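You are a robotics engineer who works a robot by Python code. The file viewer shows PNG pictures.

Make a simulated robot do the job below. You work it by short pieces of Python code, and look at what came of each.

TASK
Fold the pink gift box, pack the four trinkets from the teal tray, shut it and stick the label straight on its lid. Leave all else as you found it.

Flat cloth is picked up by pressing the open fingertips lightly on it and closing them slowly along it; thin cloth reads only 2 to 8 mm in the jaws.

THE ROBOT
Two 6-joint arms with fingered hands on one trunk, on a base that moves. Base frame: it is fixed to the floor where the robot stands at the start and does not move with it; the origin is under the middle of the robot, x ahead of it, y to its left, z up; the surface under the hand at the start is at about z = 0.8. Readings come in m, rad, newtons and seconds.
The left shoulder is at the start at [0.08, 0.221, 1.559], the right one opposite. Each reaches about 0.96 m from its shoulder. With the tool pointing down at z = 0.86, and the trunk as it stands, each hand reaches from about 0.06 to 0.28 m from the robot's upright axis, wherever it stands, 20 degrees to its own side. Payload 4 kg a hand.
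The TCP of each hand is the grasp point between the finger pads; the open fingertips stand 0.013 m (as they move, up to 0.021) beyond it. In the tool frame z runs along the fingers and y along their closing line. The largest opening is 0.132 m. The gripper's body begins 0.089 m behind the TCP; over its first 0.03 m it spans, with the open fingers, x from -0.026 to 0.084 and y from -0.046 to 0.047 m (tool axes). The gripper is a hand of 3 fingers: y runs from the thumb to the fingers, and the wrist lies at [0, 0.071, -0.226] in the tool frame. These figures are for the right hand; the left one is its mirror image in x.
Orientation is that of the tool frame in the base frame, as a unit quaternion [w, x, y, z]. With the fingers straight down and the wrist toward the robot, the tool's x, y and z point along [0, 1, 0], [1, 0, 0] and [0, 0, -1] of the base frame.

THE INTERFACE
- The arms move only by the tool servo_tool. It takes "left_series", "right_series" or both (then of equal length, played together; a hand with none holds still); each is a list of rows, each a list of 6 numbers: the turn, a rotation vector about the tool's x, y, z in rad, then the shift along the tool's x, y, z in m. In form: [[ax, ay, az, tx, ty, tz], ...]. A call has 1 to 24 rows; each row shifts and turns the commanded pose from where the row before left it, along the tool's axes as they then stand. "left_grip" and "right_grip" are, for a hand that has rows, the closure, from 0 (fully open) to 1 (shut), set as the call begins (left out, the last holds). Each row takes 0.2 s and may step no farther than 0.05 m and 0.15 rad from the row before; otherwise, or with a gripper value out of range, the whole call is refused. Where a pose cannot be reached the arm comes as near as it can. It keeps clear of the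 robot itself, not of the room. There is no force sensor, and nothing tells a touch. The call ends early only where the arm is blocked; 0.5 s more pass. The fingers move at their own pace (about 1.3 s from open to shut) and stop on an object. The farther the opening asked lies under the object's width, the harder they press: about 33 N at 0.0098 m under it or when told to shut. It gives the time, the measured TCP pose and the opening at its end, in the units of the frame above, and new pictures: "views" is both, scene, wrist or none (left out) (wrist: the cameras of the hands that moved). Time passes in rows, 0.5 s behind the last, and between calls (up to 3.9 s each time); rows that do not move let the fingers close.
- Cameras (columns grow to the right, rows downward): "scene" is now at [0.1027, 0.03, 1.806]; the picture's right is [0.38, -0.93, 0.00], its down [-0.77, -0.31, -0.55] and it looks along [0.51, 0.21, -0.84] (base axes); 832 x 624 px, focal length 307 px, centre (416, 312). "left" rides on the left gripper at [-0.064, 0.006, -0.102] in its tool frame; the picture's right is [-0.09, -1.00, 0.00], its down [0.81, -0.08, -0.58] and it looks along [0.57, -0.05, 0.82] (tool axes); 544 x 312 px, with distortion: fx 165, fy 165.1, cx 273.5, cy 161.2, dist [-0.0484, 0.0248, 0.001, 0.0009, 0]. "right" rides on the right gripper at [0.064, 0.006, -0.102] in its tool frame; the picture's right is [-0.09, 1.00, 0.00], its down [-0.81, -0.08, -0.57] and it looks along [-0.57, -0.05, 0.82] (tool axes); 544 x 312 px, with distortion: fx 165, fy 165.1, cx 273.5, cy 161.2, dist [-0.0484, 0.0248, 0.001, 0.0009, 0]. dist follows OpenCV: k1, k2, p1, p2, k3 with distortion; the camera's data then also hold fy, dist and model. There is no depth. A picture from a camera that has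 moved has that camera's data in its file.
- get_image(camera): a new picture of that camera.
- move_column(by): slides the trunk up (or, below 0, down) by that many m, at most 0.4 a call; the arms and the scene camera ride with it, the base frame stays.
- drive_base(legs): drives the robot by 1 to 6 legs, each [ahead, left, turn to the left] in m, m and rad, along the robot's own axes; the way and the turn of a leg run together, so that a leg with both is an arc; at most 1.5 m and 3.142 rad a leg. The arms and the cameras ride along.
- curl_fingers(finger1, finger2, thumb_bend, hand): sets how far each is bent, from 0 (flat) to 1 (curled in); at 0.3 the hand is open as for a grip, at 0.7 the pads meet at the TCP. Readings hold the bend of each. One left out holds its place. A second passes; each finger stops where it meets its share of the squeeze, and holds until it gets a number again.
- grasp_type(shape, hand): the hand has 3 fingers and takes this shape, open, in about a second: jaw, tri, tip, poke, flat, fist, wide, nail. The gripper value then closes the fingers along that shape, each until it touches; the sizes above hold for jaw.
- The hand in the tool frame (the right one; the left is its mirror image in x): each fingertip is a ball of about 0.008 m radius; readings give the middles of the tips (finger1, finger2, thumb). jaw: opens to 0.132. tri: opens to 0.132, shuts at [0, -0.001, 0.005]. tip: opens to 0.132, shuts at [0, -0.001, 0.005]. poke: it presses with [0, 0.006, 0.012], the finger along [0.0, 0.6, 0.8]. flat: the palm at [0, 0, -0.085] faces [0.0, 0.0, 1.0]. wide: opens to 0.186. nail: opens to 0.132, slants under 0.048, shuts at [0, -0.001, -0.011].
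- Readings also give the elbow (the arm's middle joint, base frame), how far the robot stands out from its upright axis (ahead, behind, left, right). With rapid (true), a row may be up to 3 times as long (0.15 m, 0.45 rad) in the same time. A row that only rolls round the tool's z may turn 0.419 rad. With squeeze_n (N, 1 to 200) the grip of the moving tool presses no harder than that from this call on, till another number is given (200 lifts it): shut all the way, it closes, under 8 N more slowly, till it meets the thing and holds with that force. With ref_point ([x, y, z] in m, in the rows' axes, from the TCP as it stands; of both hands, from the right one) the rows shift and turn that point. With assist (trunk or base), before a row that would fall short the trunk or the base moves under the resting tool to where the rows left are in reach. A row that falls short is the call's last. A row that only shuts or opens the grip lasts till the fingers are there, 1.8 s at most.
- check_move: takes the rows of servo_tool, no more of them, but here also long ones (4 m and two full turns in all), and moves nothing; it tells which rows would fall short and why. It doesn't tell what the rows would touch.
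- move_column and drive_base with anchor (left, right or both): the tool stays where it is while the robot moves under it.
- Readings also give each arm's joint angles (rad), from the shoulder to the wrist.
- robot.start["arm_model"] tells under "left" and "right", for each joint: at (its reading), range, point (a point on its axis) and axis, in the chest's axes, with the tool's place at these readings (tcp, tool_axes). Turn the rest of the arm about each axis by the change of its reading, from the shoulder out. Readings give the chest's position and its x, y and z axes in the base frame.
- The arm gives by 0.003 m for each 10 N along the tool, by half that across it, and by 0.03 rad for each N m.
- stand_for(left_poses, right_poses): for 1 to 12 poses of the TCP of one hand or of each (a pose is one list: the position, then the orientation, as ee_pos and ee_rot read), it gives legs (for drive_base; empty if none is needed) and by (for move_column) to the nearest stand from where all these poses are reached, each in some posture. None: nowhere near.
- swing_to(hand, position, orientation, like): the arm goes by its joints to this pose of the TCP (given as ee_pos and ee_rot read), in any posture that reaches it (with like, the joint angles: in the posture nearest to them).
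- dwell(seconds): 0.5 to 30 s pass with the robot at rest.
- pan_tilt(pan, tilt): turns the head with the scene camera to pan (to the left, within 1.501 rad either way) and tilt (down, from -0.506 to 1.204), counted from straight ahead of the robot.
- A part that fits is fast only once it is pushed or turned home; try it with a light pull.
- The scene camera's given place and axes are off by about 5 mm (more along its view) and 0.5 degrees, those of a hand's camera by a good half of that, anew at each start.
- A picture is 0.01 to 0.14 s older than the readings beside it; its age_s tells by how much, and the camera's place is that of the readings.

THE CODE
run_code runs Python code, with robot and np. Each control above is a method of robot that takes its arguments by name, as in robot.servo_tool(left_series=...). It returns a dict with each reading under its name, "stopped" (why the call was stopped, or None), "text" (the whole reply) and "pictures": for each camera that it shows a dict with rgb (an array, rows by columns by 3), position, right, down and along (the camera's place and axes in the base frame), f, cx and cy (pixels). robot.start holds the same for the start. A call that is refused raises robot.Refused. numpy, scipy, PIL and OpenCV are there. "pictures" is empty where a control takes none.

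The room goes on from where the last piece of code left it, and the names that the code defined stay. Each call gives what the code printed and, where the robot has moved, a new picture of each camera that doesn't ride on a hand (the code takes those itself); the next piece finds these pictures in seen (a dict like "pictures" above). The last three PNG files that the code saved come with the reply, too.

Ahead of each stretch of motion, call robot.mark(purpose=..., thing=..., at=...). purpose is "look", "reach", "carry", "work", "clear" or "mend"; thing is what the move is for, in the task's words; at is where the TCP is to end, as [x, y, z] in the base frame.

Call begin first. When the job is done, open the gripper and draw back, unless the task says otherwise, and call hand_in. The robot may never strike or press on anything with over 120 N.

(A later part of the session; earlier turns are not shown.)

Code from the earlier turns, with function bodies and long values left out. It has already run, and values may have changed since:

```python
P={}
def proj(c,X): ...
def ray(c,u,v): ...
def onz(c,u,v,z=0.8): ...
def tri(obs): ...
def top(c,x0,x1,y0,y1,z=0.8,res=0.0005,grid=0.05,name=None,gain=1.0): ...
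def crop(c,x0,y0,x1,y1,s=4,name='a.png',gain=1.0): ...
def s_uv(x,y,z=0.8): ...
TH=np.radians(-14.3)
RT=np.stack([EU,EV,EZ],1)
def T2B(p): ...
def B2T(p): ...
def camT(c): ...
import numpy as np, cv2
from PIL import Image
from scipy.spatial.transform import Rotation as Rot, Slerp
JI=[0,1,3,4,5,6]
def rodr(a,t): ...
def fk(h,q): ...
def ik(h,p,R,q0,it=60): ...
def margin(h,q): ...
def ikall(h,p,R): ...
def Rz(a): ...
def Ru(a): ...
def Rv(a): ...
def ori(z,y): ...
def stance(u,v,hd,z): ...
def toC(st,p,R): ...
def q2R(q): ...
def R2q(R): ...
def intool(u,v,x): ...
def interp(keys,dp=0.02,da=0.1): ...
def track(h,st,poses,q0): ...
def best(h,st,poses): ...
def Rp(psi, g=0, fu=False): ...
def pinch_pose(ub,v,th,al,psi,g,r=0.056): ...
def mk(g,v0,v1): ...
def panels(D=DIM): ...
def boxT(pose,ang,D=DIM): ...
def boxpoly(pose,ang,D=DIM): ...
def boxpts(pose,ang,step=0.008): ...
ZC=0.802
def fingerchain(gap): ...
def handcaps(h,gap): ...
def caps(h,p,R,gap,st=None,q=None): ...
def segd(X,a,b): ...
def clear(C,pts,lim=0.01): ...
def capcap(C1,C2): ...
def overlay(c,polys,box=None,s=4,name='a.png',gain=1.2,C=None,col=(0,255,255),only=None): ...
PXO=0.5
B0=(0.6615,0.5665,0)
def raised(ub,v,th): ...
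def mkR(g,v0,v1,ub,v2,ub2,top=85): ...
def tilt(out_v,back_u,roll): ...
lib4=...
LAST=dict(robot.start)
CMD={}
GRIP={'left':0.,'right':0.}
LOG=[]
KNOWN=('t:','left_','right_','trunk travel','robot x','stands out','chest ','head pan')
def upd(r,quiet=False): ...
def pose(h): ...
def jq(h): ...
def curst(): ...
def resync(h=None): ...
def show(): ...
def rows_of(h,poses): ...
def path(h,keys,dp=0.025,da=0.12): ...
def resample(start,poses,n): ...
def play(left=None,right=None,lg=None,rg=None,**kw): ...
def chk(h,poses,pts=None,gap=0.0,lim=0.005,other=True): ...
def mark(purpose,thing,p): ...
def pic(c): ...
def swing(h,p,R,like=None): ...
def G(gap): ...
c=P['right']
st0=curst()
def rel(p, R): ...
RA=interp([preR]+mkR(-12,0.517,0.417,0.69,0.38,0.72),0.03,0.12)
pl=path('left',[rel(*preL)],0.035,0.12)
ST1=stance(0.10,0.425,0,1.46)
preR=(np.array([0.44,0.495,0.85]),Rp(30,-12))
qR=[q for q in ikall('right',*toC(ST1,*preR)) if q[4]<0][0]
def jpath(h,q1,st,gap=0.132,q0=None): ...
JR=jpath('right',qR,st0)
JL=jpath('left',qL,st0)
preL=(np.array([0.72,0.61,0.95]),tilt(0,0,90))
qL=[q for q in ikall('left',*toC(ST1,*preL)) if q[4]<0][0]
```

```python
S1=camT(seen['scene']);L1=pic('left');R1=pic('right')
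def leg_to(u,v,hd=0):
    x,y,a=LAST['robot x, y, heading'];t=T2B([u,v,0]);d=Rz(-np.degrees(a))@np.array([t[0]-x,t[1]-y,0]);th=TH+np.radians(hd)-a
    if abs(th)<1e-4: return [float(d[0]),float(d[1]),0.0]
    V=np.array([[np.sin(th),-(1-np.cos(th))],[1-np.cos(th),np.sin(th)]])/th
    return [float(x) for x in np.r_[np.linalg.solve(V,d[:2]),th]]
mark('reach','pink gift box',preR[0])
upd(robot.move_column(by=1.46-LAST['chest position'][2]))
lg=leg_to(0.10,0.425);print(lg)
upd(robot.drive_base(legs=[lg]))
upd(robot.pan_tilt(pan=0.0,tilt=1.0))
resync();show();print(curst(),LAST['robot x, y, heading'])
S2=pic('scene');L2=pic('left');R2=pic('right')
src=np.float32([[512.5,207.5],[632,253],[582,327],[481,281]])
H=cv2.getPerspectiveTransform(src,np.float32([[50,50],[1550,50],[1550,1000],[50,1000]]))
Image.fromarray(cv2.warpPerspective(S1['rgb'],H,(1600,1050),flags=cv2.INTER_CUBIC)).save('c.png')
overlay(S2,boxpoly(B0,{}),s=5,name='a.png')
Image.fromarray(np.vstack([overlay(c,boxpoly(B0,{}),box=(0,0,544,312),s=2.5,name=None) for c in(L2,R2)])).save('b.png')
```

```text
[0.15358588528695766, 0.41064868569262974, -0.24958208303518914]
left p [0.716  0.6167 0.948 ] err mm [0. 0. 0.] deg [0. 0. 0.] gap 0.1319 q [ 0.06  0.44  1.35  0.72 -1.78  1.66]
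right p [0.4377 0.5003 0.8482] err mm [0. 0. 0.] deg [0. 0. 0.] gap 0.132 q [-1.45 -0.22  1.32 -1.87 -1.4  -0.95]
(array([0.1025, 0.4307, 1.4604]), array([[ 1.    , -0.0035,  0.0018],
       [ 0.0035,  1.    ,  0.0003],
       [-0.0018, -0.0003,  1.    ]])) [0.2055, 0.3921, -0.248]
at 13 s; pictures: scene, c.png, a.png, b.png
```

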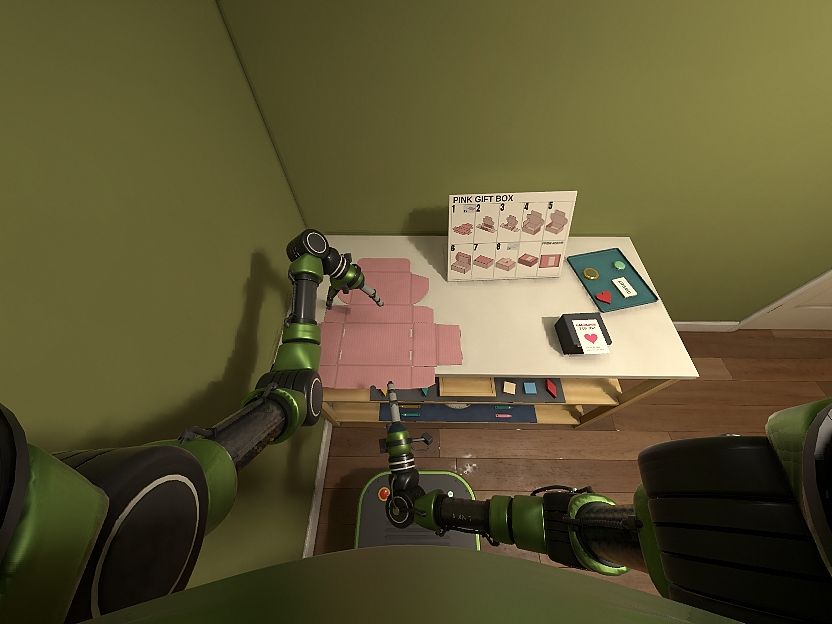

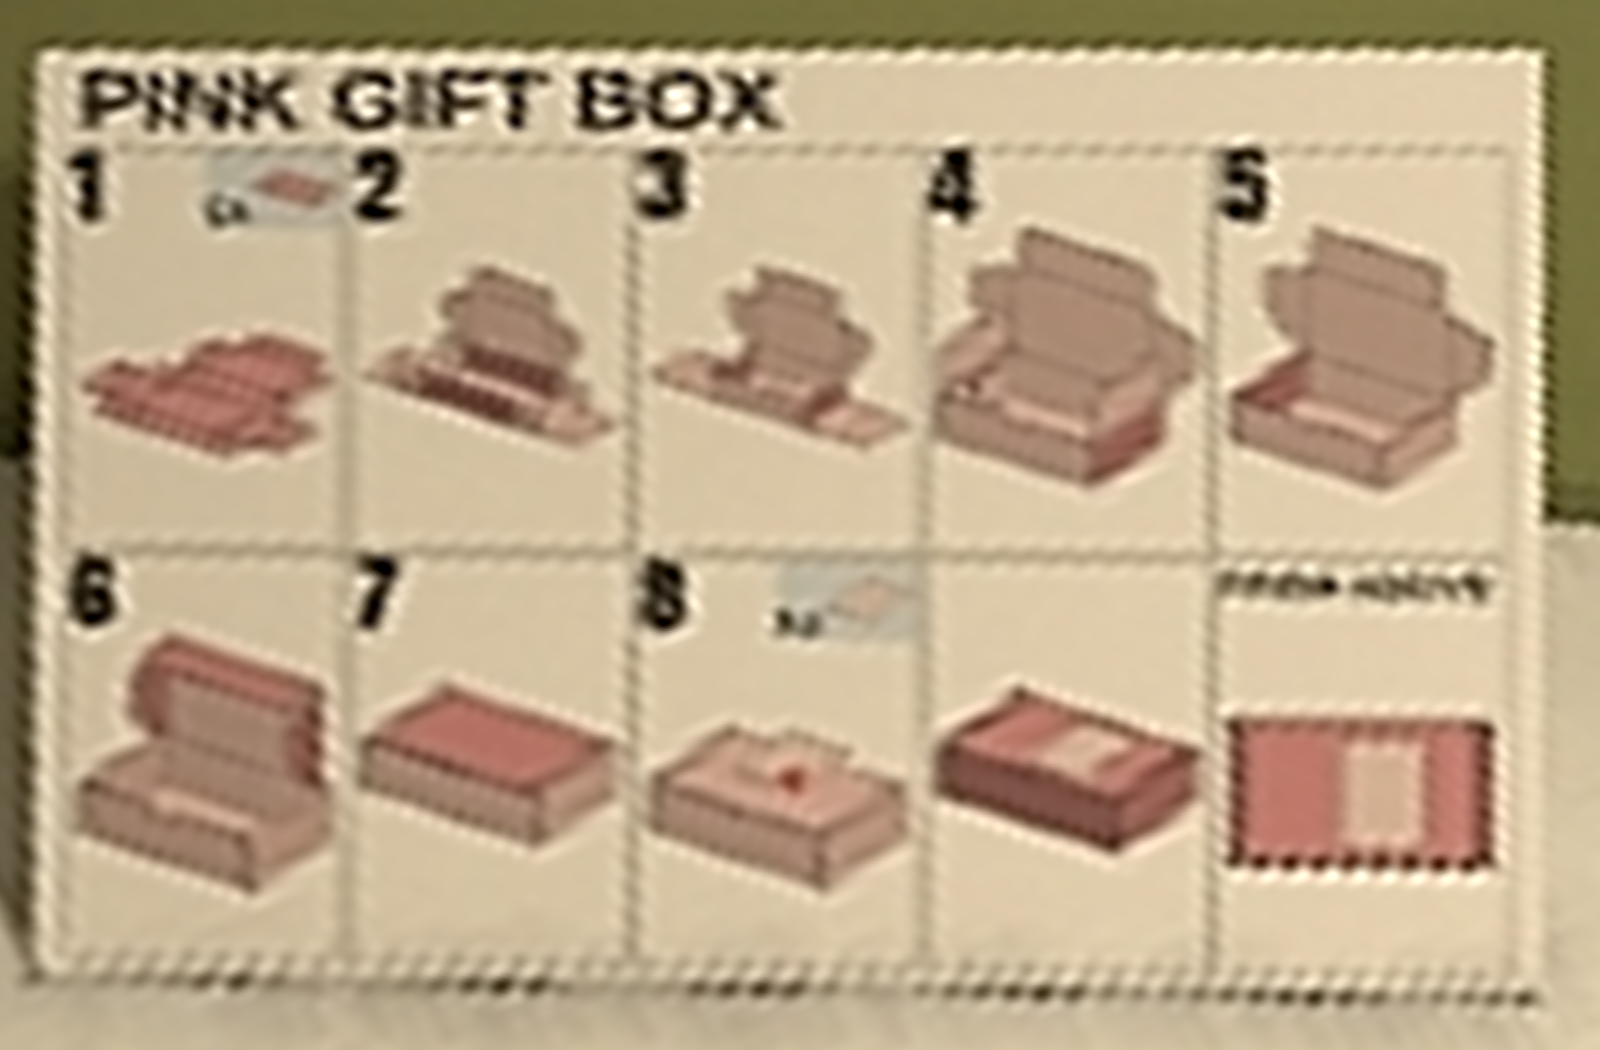

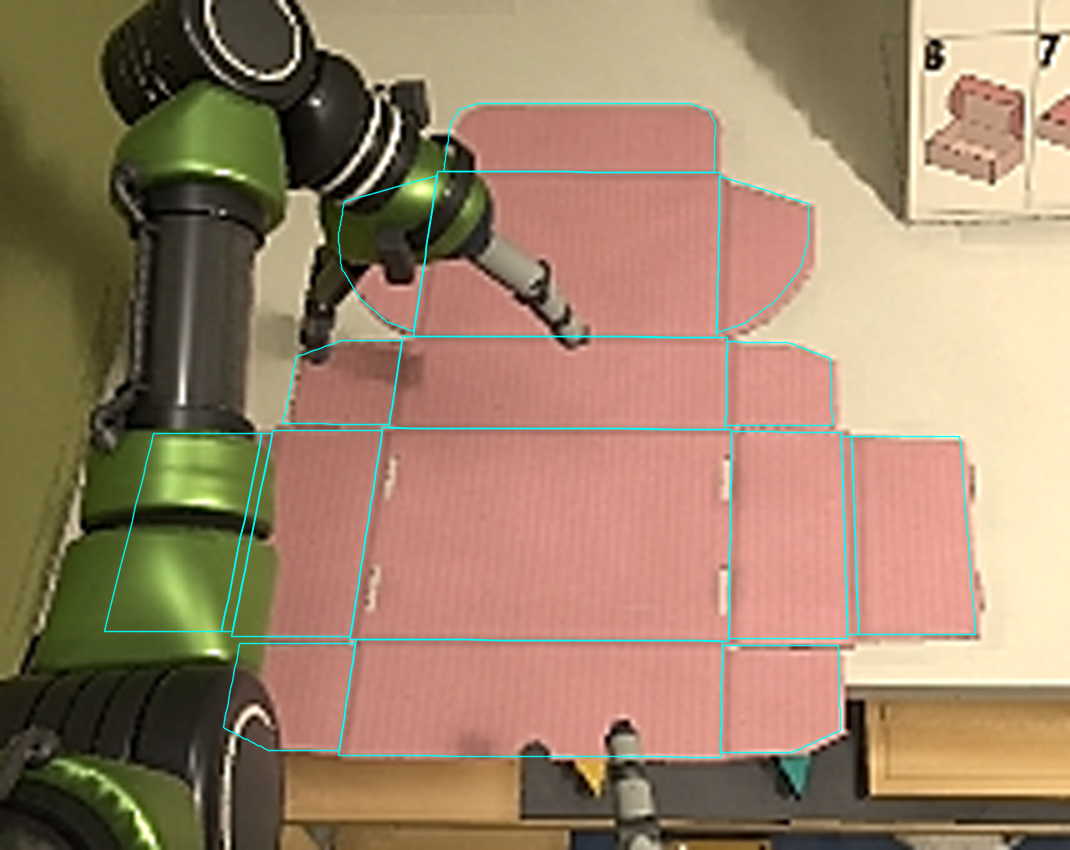

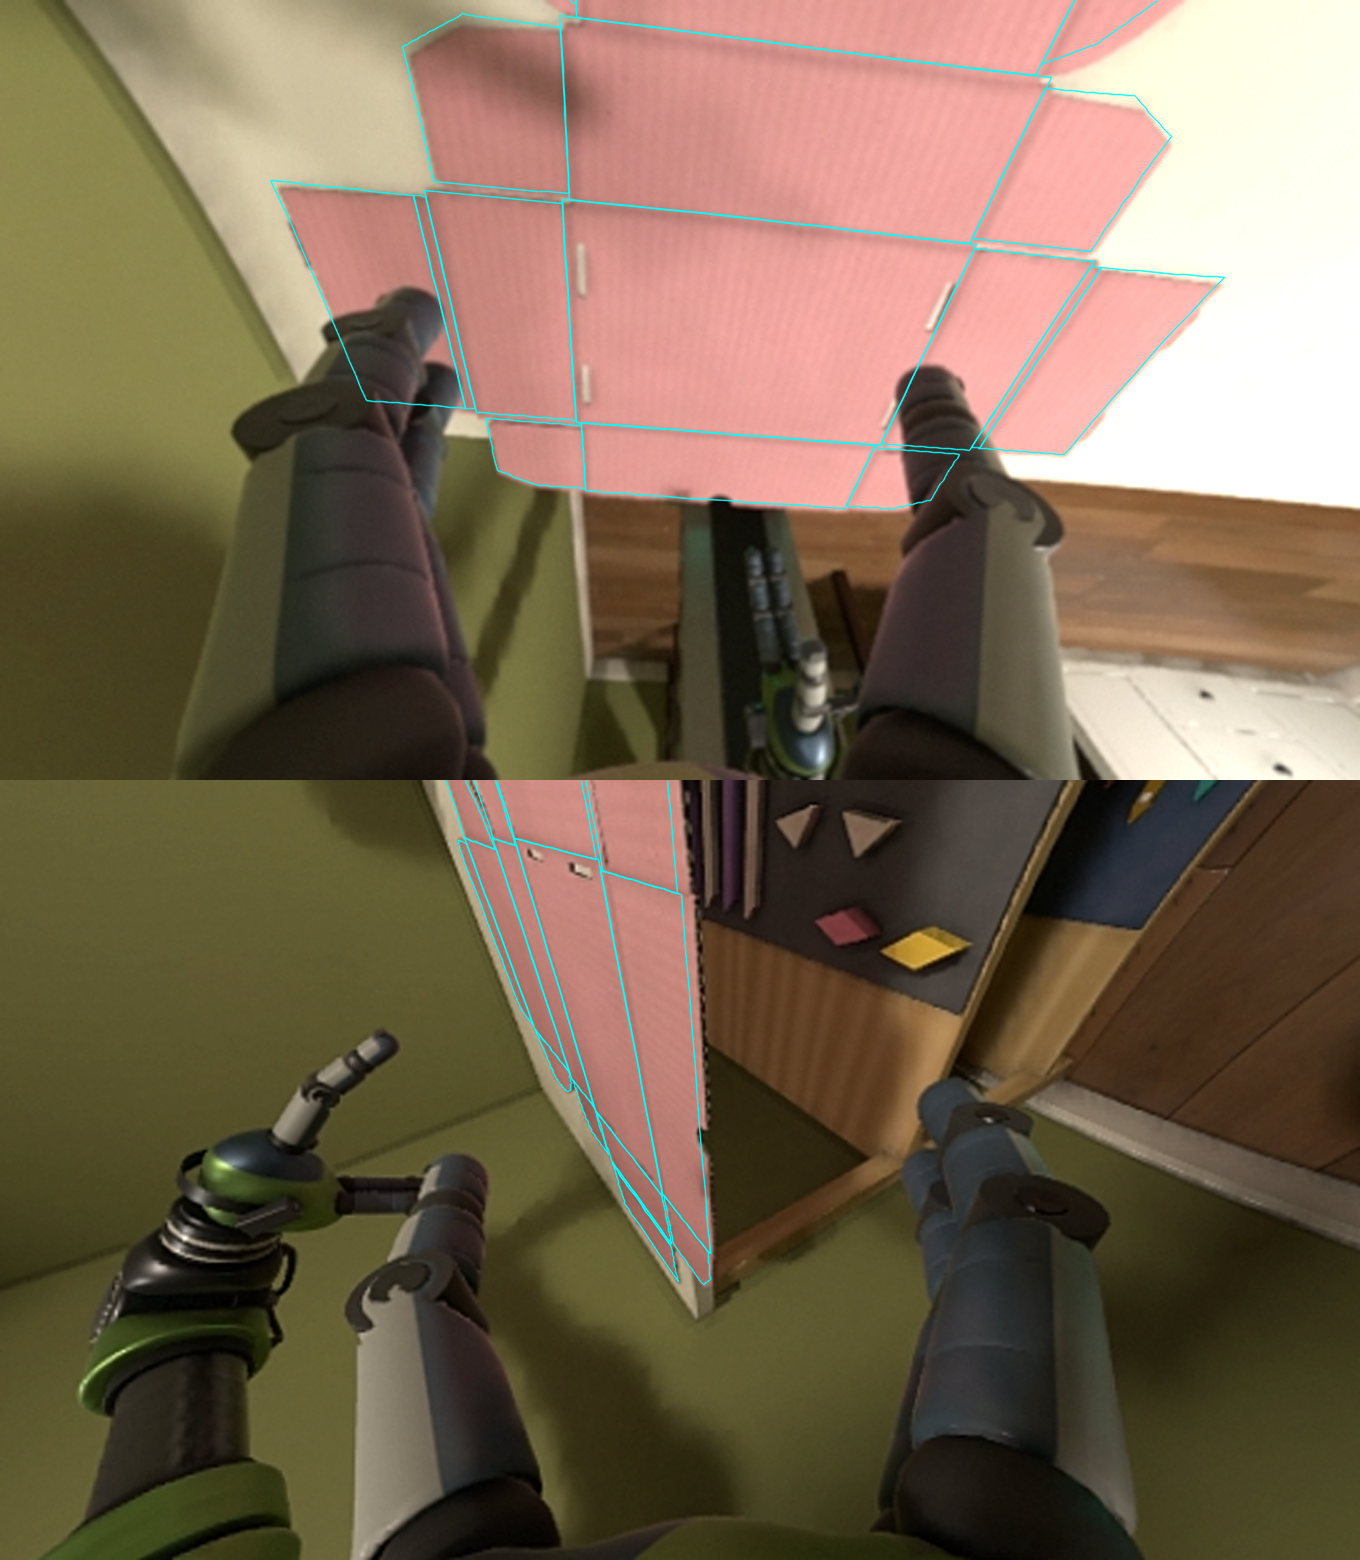

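```python
print('card corner',onz(S2,447,281,0.8),'table edge',onz(S2,470,375,0.8))
pts0=boxpts(B0,{})
pk=(np.array([0.535,0.515,0.819]),Rp(25,-12))
pr=path('right',[(np.array([0.49,0.505,0.828]),Rp(27,-12)),pk],0.02)
chk('right',pr,pts0,gap=0.09)
print(robot.check_move(right_series=rows_of('right',pr))['text'])
mark('reach','pink gift box front wall',pk[0])
play(right=pr,rg=G(0.09))
play(right=[pk],rg=1.0,squeeze_n=20)
print(LAST['right_fingertips'],LAST['right_bend'])
def views(B,ang,s=5,hs=2.5,cams=('left','right'),ov=True,name=('a.png','b.png'),box=None):
    global VS
    VS={c:pic(c) for c in('scene','left','right')};po=boxpoly(B,ang)
    uv=proj(VS['scene'],np.vstack(list(po.values())))
    bx=box or (max(0,int(uv[:,0].min())-35),max(0,int(uv[:,1].min())-35),int(uv[:,0].max())+35,int(uv[:,1].max())+35)
    overlay(VS['scene'],po if ov else {},box=bx,s=s,name=name[0])
    Image.fromarray(np.vstack([overlay(VS[c],po if ov else {},box=(0,0,544,312),s=hs,name=None) for c in cams])).save(name[1])
    HIST.append((dict(VS),dict(LAST)))
HIST=[]
views(B0,{'F':20})
```

```text
card corner [0.9207 0.3173 0.8   ] table edge [0.5515 0.2645 0.8   ]
chk right 6 rows; margin [0.5  0.97 0.88 0.68 0.65 2.11] ikerr 0.0000 step 0.08
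   other arm (np.float64(0.155), 'th2', 'th2', 5) lowest (np.float64(0.757), 'f12', 5) max v 0.537
every row is in reach
right fingertips at the last pose, as now bent (base frame): [[0.618, 0.362, 0.75], [0.619, 0.386, 0.752], [0.678, 0.359, 0.886]]
>> None ["right joints allow a turn about the tool's z of: [4.363, -1.047]"]
left p [0.716  0.6169 0.9479] err mm [ 0.   0.2 -0.1] deg [0. 0. 0.] gap 0.1319 q [ 0.06  0.44  1.35  0.72 -1.78  1.67]
right p [0.5323 0.5146 0.8195] err mm [-2.7 -0.4  0.5] deg [-0.1  0.2  0.3] gap 0.0903 q [-1.13 -0.02  0.94 -2.17 -1.28 -0.66]
>> None ["right joints allow a turn about the tool's z of: [4.363, -1.047]"]
left p [0.716  0.6169 0.9479] err mm [ 0.   0.2 -0.1] deg [0. 0. 0.] gap 0.1319 q [ 0.06  0.44  1.35  0.72 -1.78  1.67]
right p [0.5321 0.5146 0.8196] err mm [-2.9 -0.4  0.6] deg [-0.1  0.1  0.2] gap 0.0101 q [-1.13 -0.01  0.94 -2.17 -1.28 -0.66]
[[0.0119, 0.0146, 0.0039], [-0.012, 0.0176, 0.0024], [-0.0001, 0.0012, 0.001]] [0.66, 0.65, 0.75]
at 20 s; pictures: scene, a.png, b.png
```

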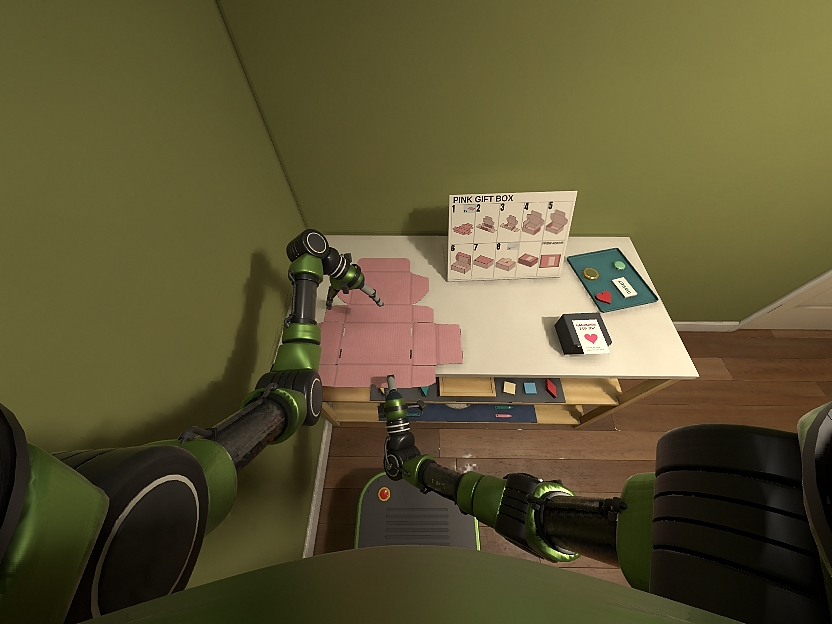

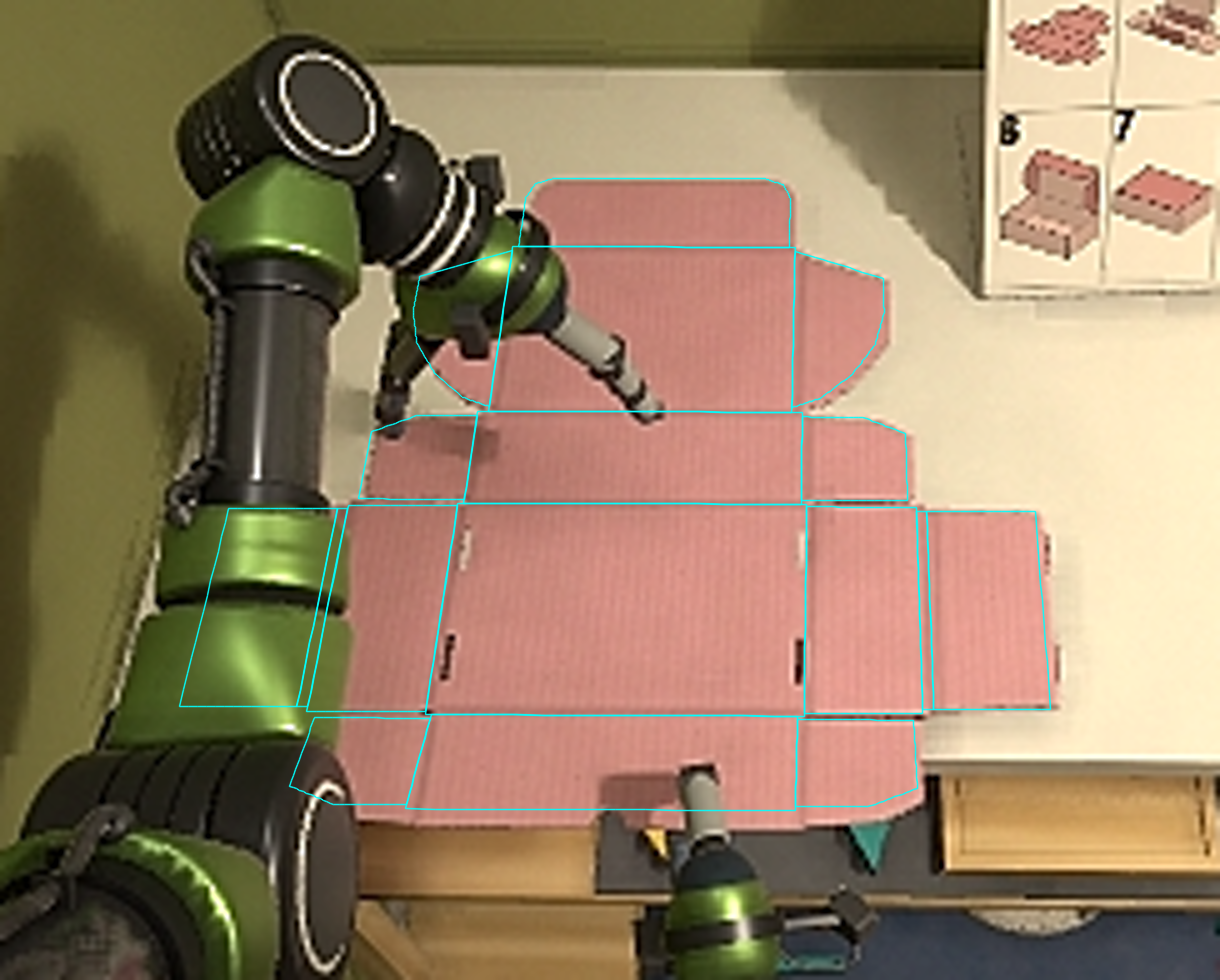

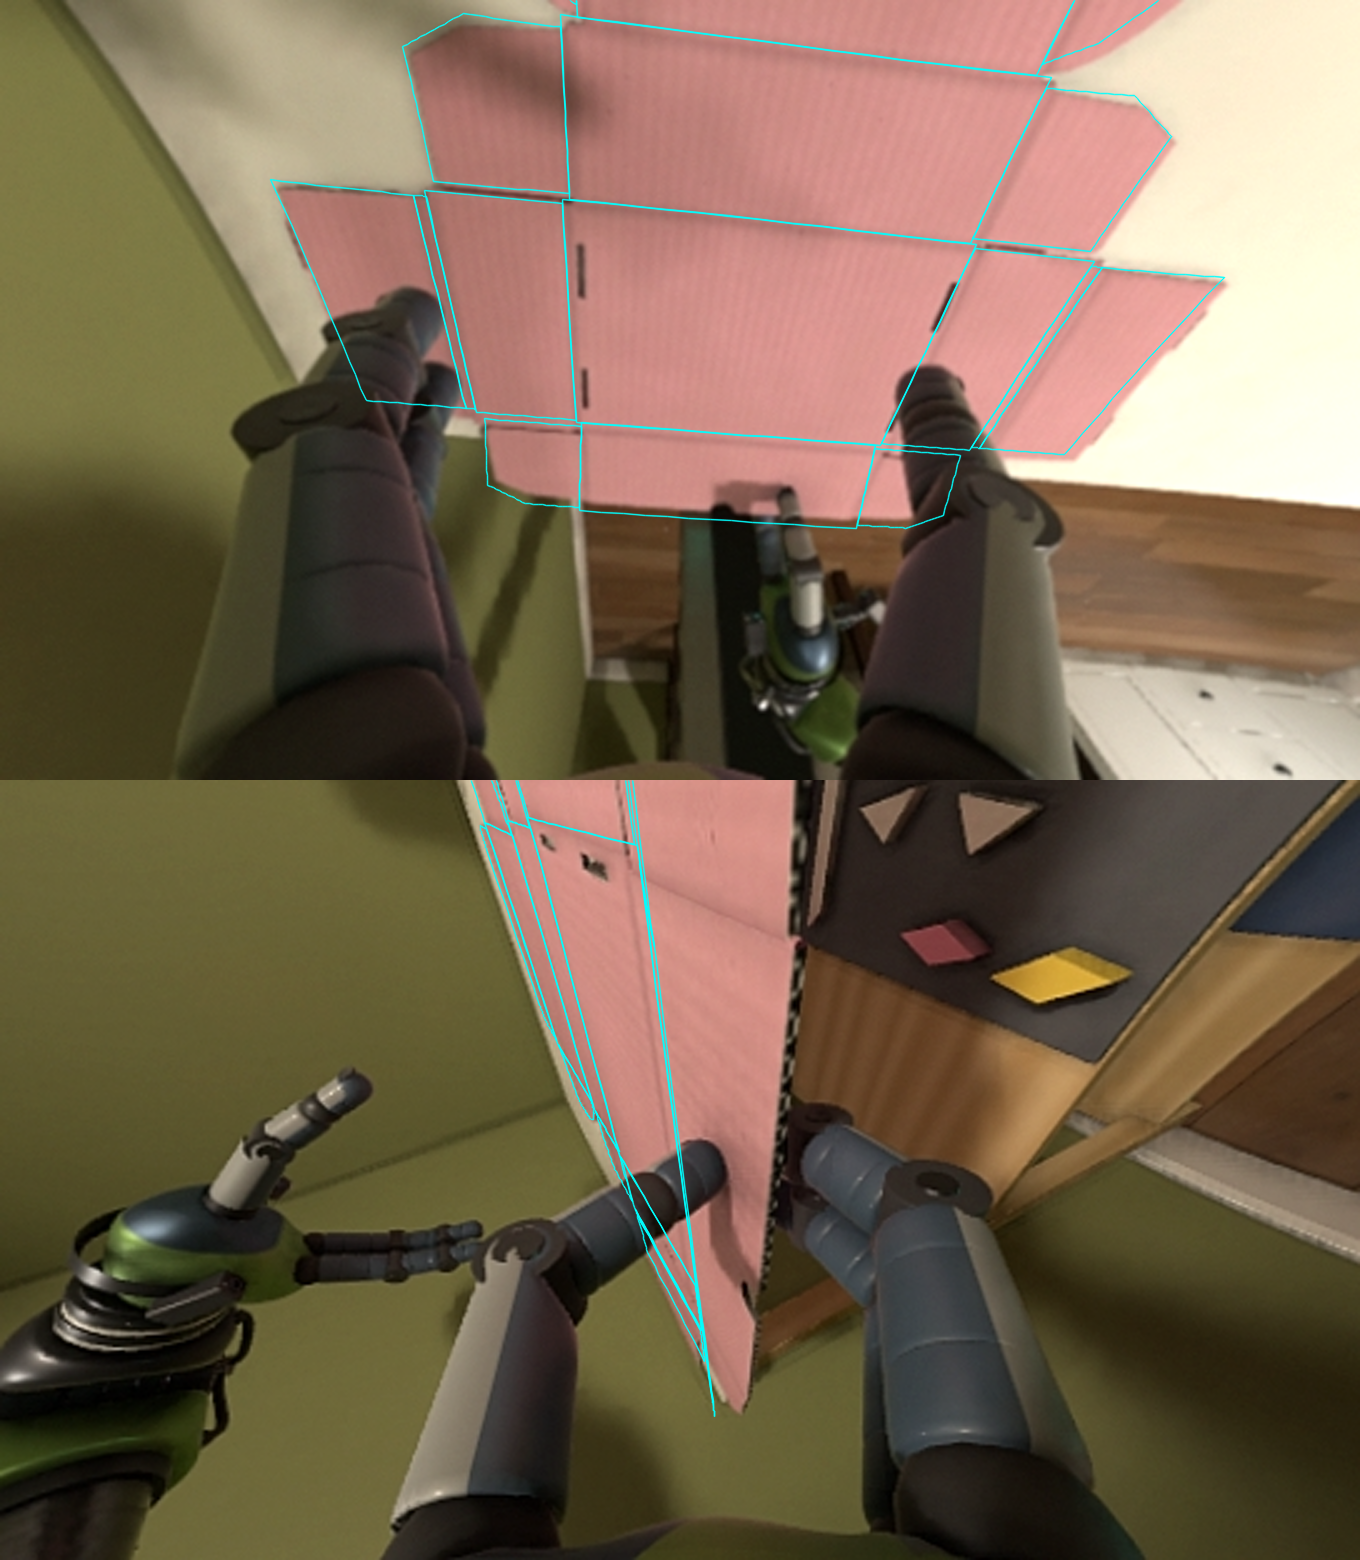

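```python
KNOWN=KNOWN+('right joints allow','left joints allow')
p0=CMD['right'][0]
keys=[(p0+np.array(d),Rp(ps,-12)) for d,ps in[((-0.025,-0.012,0.012),27),((-0.04,-0.04,0.025),30),((-0.043,-0.10,0.035),32)]]
pr=path('right',keys,0.014)
hl=(np.array([0.75,0.557,0.885]),tilt(0,0,85));pl=path('left',[hl],0.012)
chk('right',pr);chk('left',pl)
print(robot.check_move(right_series=rows_of('right',pr))['text'])
mark('carry','pink gift box',keys[-1][0])
play(left=pl,right=pr,lg=1.0)
print(LAST['right_fingertips'],LAST['left_fingertips'])
views(raised(0.69,0.467,11),{'F':0,'B':11})
```

```text
chk right 11 rows; margin [0.69 0.77 0.95 0.71 0.74 2.16] ikerr 0.0000 step 0.07
   other arm (np.float64(0.196), 'body', 'elbow', 2) lowest (np.float64(0.7928), 'wrist', 0) max v 0.532
chk left 8 rows; margin [1.82 1.57 0.88 2.15 0.26 1.36] ikerr 0.0000 step 0.07
   other arm (np.float64(0.191), 'f22', 'th2', 6) lowest (np.float64(0.872), 'f12', 7) max v 0.742
every row is in reach
right fingertips at the last pose, as now bent (base frame): [[0.573, 0.27, 0.839], [0.572, 0.294, 0.84], [0.577, 0.28, 0.853]]
left p [0.7501 0.5558 0.8856] err mm [ 0.1 -1.2  0.6] deg [ 0.2  0.  -0. ] gap 0.0656 q [-0.05  0.57  0.96  0.7  -1.57  1.51]
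right p [0.4894 0.4135 0.8566] err mm [-2.6 -1.5  2.6] deg [-0.1 -0.4  0.2] gap 0.0067 q [-1.08 -0.4   1.5  -2.05 -1.09 -0.82]
[[0.0118, 0.0161, 0.0053], [-0.0118, 0.0177, 0.004], [-0.0001, 0.0012, 0.001]] [[-0.0121, 0.0408, 0.0048], [0.0117, 0.0401, 0.0045], [0.0, -0.0419, 0.0033]]
at 24 s; pictures: scene, a.png, b.png
```

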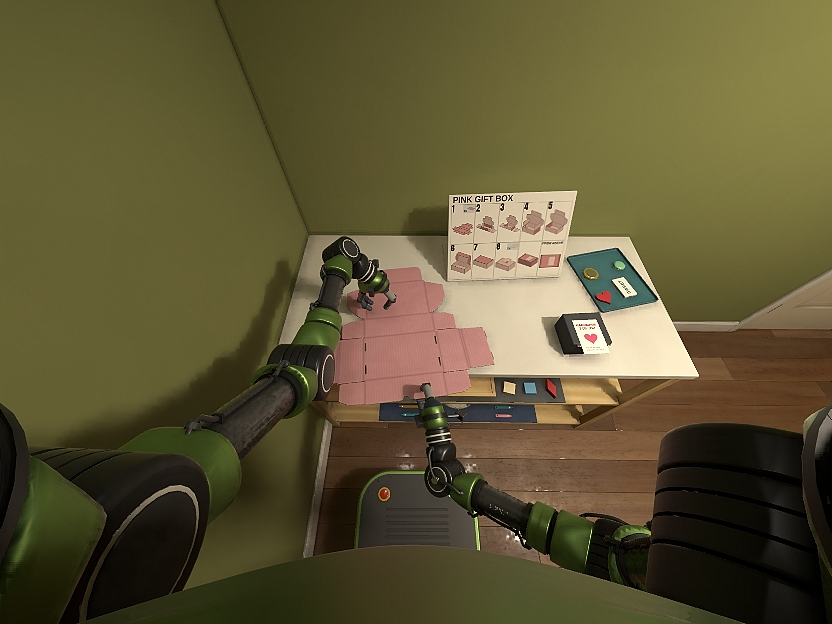

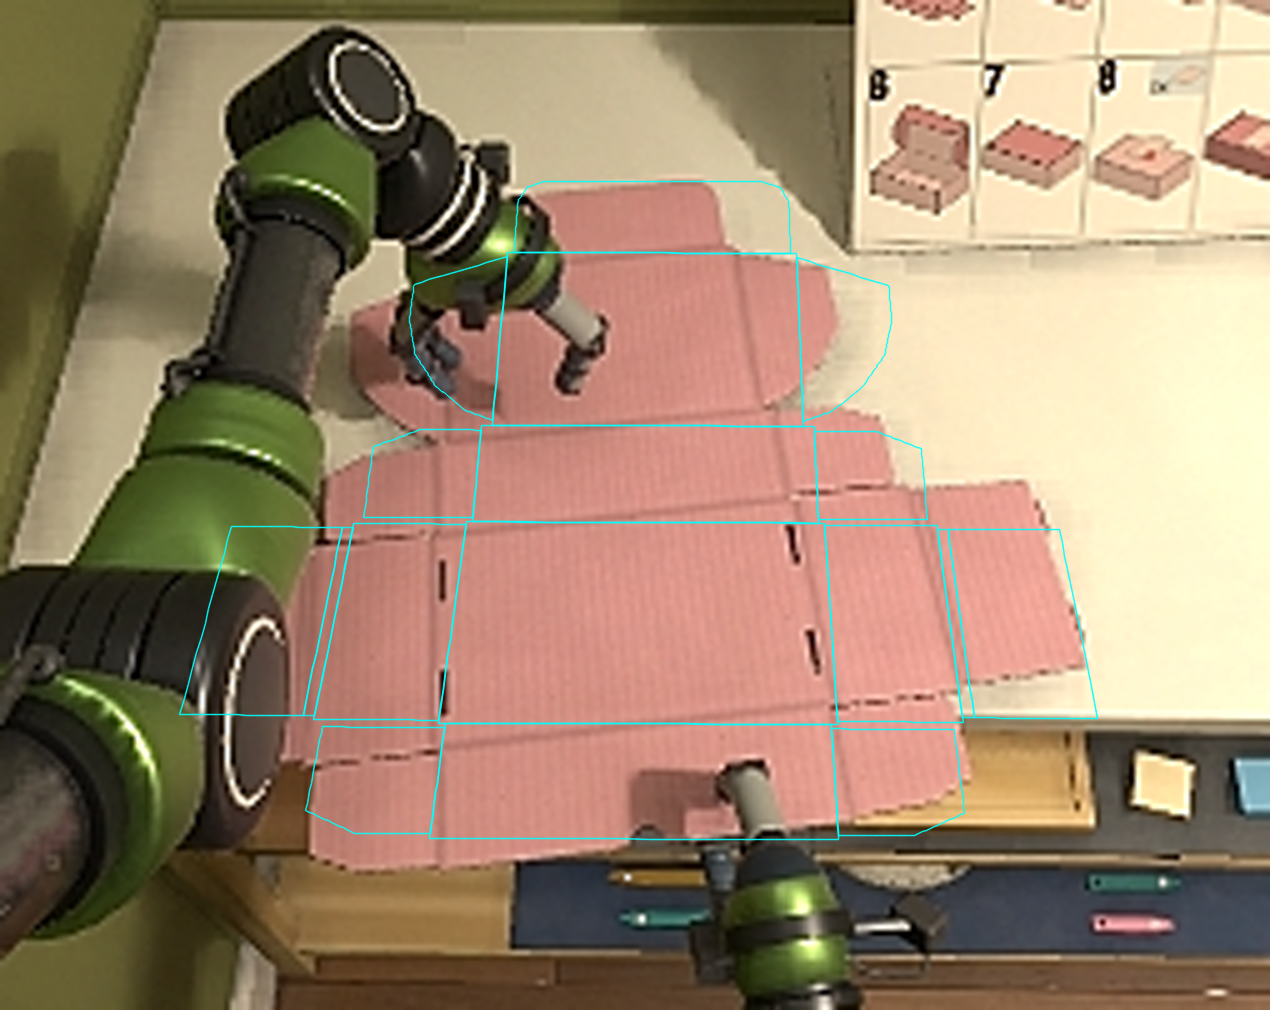

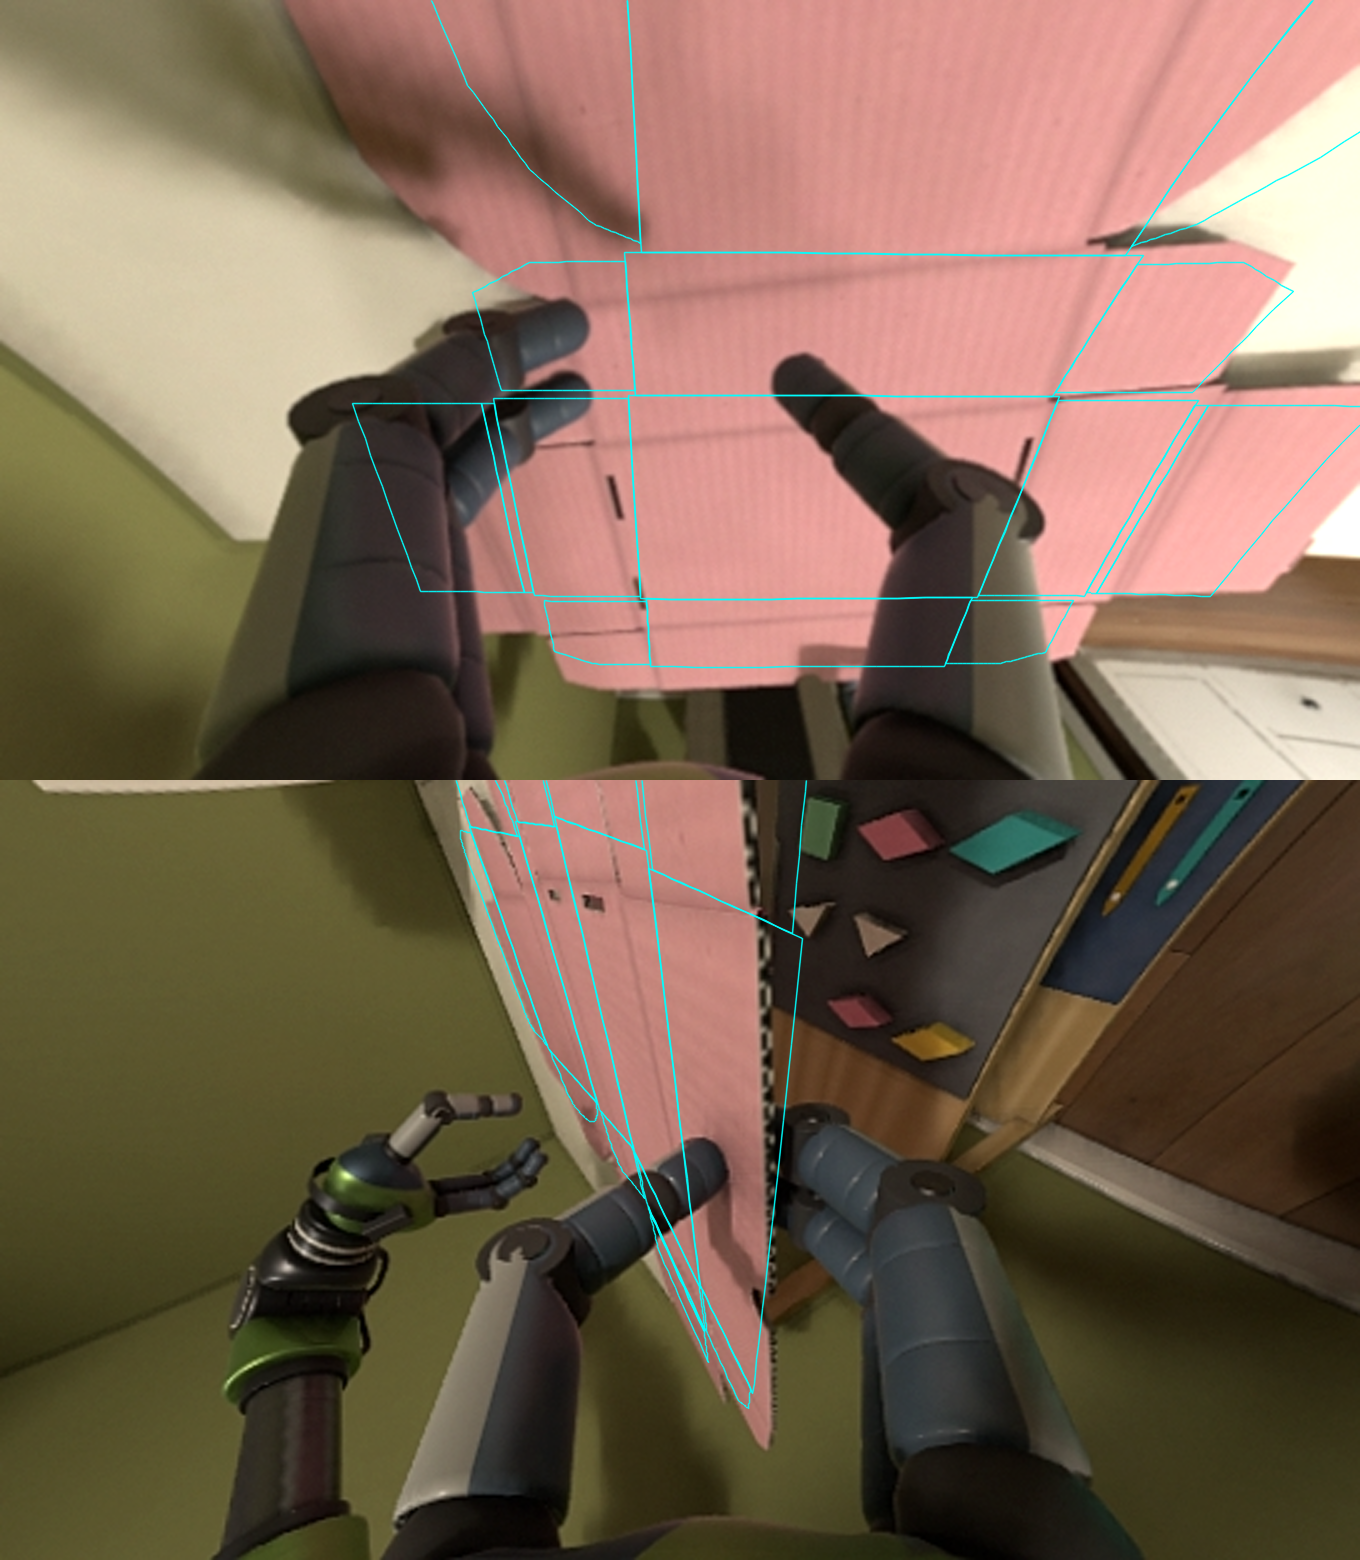

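```python
lib5=r'''
from scipy.optimize import least_squares
from scipy.ndimage import map_coordinates, gaussian_filter
def st2pose(S):
    R=Rz(S['yaw'])@Rv(S.get('pitch',0))@Ru(S.get('roll',0));return (R,np.array([S['u'],S['v'],S.get('z',ZC)]))
def spoly(S): return boxpoly(st2pose(S),S)
def spts(S): return boxpts(st2pose(S),S)
def bp(S,n,x,y,z=0):
    T,_=boxT(st2pose(S),S);return T[n][0]@np.array([x,y,z])+T[n][1]
def draw(S,s=5,hs=2.5,cams=('left','right'),ov=True,box=None,arms=False):
    global DISP
    po=spoly(S);uv=proj(VS['scene'],np.vstack(list(po.values())))
    bx=box or (max(0,int(uv[:,0].min())-35),max(0,int(uv[:,1].min())-35),int(uv[:,0].max())+35,int(uv[:,1].max())+35)
    C=sum([caps(h,*pose(h),LAST[h+'_finger_gap']) for h in('left','right')],[]) if arms else None
    overlay(VS['scene'],po if ov else {},box=bx,s=s,name='a.png',C=C);DISP={'scene':(bx[0],bx[1],s,0)}
    Image.fromarray(np.vstack([overlay(VS[c],po if ov else {},box=(0,0,544,312),s=hs,name=None) for c in cams])).save('b.png')
    for i,c in enumerate(cams): DISP[c]=(0,0,hs,i*312*hs)
def snap():
    global VS
    VS={c:pic(c) for c in('scene','left','right')};HIST.append((dict(VS),dict(LAST)))
def views(S,**kw): snap();draw(S,**kw)
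def px(c,X,Y):
    x0,y0,s,oy=DISP[c];return np.array([(X+0.5)/s+x0-PXO,(Y-oy+0.5)/s+y0-PXO])
def fmt(S): return {k:round(float(v),4 if k in'uvz' else 1) for k,v in S.items()}
def fit(S,free,picks,extra=None,prior=0.02):
    """picks: (cam,panel,vertex index | (x,y) flat | ('e',i) edge,X,Y in displayed px)"""
    sc=np.array([0.001 if k in'uvz' else 1. for k in free]);x0=np.array([S.get(k,0 if k!='z' else ZC) for k in free])
    def mk(x): d=dict(S);d.update(zip(free,x0+x*sc));return d
    def res(x):
        d=mk(x);T,Pn=boxT(st2pose(d),d);out=[]
        W=lambda n,p:T[n][0]@np.array([p[0],p[1],0])+T[n][1]
        for c,n,w,X,Y in picks:
            t=px(c,X,Y)
            if isinstance(w,int): out+=list(proj(VS[c],W(n,Pn[n][3][w]))-t)
            elif w[0]=='e':
                pl=Pn[n][3];a=W(n,pl[w[1]]);b=W(n,pl[(w[1]+1)%len(pl)]);o=VS[c]['position'];nn=np.cross(a-o,b-o);nn/=np.linalg.norm(nn)
                out.append(nn@ray(VS[c],*t)*VS[c]['f'])
            else: out+=list(proj(VS[c],W(n,w))-t)
        if extra: out+=list(extra(d))
        return np.r_[out,prior*x]
    r=least_squares(res,np.zeros(len(free)),loss='soft_l1',diff_step=None,x_scale=1.0)
    d=mk(r.x);print('fit rms %.2f'%np.sqrt(np.mean(r.fun**2)),fmt(d));print('   res',r.fun[:-len(free)].round(1));return d
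def pinkness(c):
    a=c['rgb'].astype(float);return gaussian_filter((a[...,0]-a[...,1])/(a.sum(-1)+30),0.6)
def visible(X,own,o,T,Pn,AC):
    ok=np.ones(len(X),bool)
    for n in Pn:
        R,t=T[n];ol=R.T@(o-t);Xl=(X-t)@R;den=ol[2]-Xl[:,2];s=ol[2]/np.where(np.abs(den)<1e-9,1e-9,den)
        L=np.linalg.norm(X-o,axis=1);Hh=ol+(Xl-ol)*s[:,None];cn=(np.array(Pn[n][3])*1000).astype(np.float32)
        for i in np.where(ok&(own!=n)&(s>0)&((1-s)*L>0.006))[0]:
            if cv2.pointPolygonTest(cn,(float(Hh[i,0]*1000),float(Hh[i,1]*1000)),True)>-3: ok[i]=False
    for nm,a,b,r in AC:
        for p in np.linspace(a,b,max(2,int(np.linalg.norm(b-a)/r*2)+1)):
            D=X-o;t=np.clip(((p-o)@D.T)/(D*D).sum(1),0,1);ok&=np.linalg.norm(o+D*t[:,None]-p,axis=1)>r+0.004
    return ok
def refine(S,free,cams=('scene','left','right'),rad=(6,4,2.5,2),extra=None,prior=0.05,wt={'scene':1.,'left':.6,'right':.6}):
    st=curst();S=dict(S)
    for rd in rad:
        T,Pn=boxT(st2pose(S),S);smp=[]
        for n in Pn:
            pl=np.array(Pn[n][3]);cen=pl.mean(0)
            for i in range(len(pl)):
                a,b=pl[i],pl[(i+1)%len(pl)];k=int(np.linalg.norm(b-a)/0.008)
                for f in (np.arange(k)+0.5)/max(k,1): smp.append((n,a+(b-a)*f,(b-a)/np.linalg.norm(b-a),cen))
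        own=np.array([s[0] for s in smp]);F=np.array([np.r_[s[1],0] for s in smp]);Dn=np.array([np.r_[s[2],0] for s in smp]);Ce=np.array([np.r_[s[3],0] for s in smp])
        def Wd(T,F,own):
            X=np.zeros_like(F)
            for n in set(own): m=own==n;X[m]=F[m]@T[n][0].T+T[n][1]
            return X
        X=Wd(T,F,own);X2=Wd(T,F+0.002*Dn,own);X3=Wd(T,F+(Ce-F)*0.05,own);obs=[]
        for cn in cams:
            c=VS[cn];o=c['position'];pk=pinkness(c);H_,W_=pk.shape;lum=c['rgb'].astype(float).mean(-1)
            AC=[k for h in('left','right') for k in caps(h,*pose(h),LAST[h+'_finger_gap'],st,jq(h)) if not(h==cn and k[0] in('cam','palm','body','neck','wrist'))]
            d=X-o;ok=(d@c['along']>0.45*np.linalg.norm(d,axis=1))&visible(X,own,o,T,Pn,AC)
            uv=proj(c,X);tg=proj(c,X2)-uv;nn=np.c_[-tg[:,1],tg[:,0]];nn/=np.linalg.norm(nn,axis=1)[:,None]+1e-9
            nn*=-np.sign(((proj(c,X3)-uv)*nn).sum(1))[:,None]
            ok&=(uv[:,0]>4)&(uv[:,0]<W_-5)&(uv[:,1]>4)&(uv[:,1]<H_-5)
            r_=rd*(1 if cn=='scene' else 1.8);ts=np.arange(-r_-2,r_+2.01,0.25)
            for i in np.where(ok)[0]:
                Pp=uv[i]+PXO-0.5+ts[:,None]*nn[i];v=map_coordinates(pk,[Pp[:,1],Pp[:,0]],order=1,mode='nearest')
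                g=v[:-12]-v[12:];j=g.argmax()
                if g[j]>0.06 and 0<j<len(g)-1 and v[j]>0.11:
                    mid=(v[j]+v[j+12])/2;k=j+np.argmax(v[j:j+13]<mid);t=ts[k-1]+0.25*(v[k-1]-mid)/(v[k-1]-v[k]+1e-9)
                    obs.append((cn,i,uv[i]+t*nn[i],nn[i]))
        sc=np.array([0.001 if k in'uvz' else 1. for k in free]);x0=np.array([S.get(k,0 if k!='z' else ZC) for k in free])
        grp={cn:(np.array([o[1] for o in obs if o[0]==cn],int),np.array([o[2] for o in obs if o[0]==cn]),np.array([o[3] for o in obs if o[0]==cn])) for cn in cams}
        def res(x):
            d=dict(S);d.update(zip(free,x0+x*sc));T,_=boxT(st2pose(d),d);X=Wd(T,F,own)
            return np.concatenate([wt[cn]*((proj(VS[cn],X[I])-U)*N).sum(1) for cn,(I,U,N) in grp.items() if len(I)]+[prior*x]+([np.array(extra(d))] if extra else []))
        r=least_squares(res,np.zeros(len(free)),loss='soft_l1',f_scale=0.6);S.update(zip(free,x0+r.x*sc))
    sd=np.sqrt(np.diag(np.linalg.inv(r.jac.T@r.jac+1e-9*np.eye(len(free)))))
    print('refine n',{cn:len(g[0]) for cn,g in grp.items()},'med %.2f'%np.median(np.abs(r.fun)),fmt(S));print('   sd',dict(zip(free,sd.round(1).tolist())))
    return S
'''
exec(lib5)
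uv=proj(VS['scene'],np.vstack(list(boxpoly(raised(0.69,0.467,11),{'F':0,'B':11}).values())))
DISP={'scene':(int(uv[:,0].min())-35,int(uv[:,1].min())-35,5,0),'left':(0,0,2.5,0),'right':(0,0,2.5,780)}
S=dict(u=0.615,v=0.48,z=0.825,yaw=7,pitch=8,roll=0,F=3,B=3,lid=2)
S=fit(S,['u','v','z','yaw','pitch','F','B','lid'],[('scene','base',0,826,708),('scene','base',1,786,496),('scene','base',2,432,534),('scene','base',3,430,752),('scene','lid',3,734,250),('scene','IR',2,1026,481),('scene','IR',3,1086,667),('left','base',1,1058,397),('left','base',2,594,442),('left','B',3,1100,247)])
S=refine(S,['u','v','z','yaw','pitch','roll','F','B','lid','T','SL','SR'])
snap();draw(S)
for k in('base','B','lid','T'): print(k,spoly(S)[k][:4].round(3).tolist())
print(robot.get_image(camera='left')['text'][:900])
```

```text
fit rms 0.74 {'u': 0.6087, 'v': 0.4773, 'z': 0.8289, 'yaw': 6.7, 'pitch': 6.8, 'roll': 0.0, 'F': 3.0, 'B': -1.0, 'lid': 3.8}
   res [ 1.6 -0.3  1.7  0.3 -0.1 -0.   0.5 -0.4 -0.1  0.   0.4 -0.1  0.3  0.9 -1.   1.4 -0.6  0.2  0.1 -2.1]
refine n {'scene': 123, 'left': 12, 'right': 159} med 0.59 {'u': 0.6002, 'v': 0.483, 'z': 0.8441, 'yaw': 5.4, 'pitch': 11.3, 'roll': -1.2, 'F': -14.1, 'B': 10.6, 'lid': -6.7, 'T': 4.3, 'SL': -6.6, 'SR': 3.5}
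   sd {'u': 0.9, 'v': 0.9, 'z': 1.2, 'yaw': 0.3, 'pitch': 0.9, 'roll': 0.3, 'F': 1.7, 'B': 2.7, 'lid': 2.3, 'T': 2.1, 'SL': 20.0, 'SR': 1.3}
base [[0.536, 0.357, 0.862], [0.688, 0.371, 0.831], [0.664, 0.609, 0.826], [0.513, 0.595, 0.857]]
B [[0.687, 0.375, 0.831], [0.664, 0.605, 0.827], [0.74, 0.613, 0.826], [0.763, 0.383, 0.83]]
lid [[0.762, 0.39, 0.83], [0.741, 0.605, 0.826], [0.891, 0.62, 0.806], [0.912, 0.405, 0.811]]
T [[0.912, 0.409, 0.811], [0.891, 0.615, 0.806], [0.941, 0.62, 0.804], [0.955, 0.615, 0.803]]
taken
at 25 s; pictures: a.png, b.png
```

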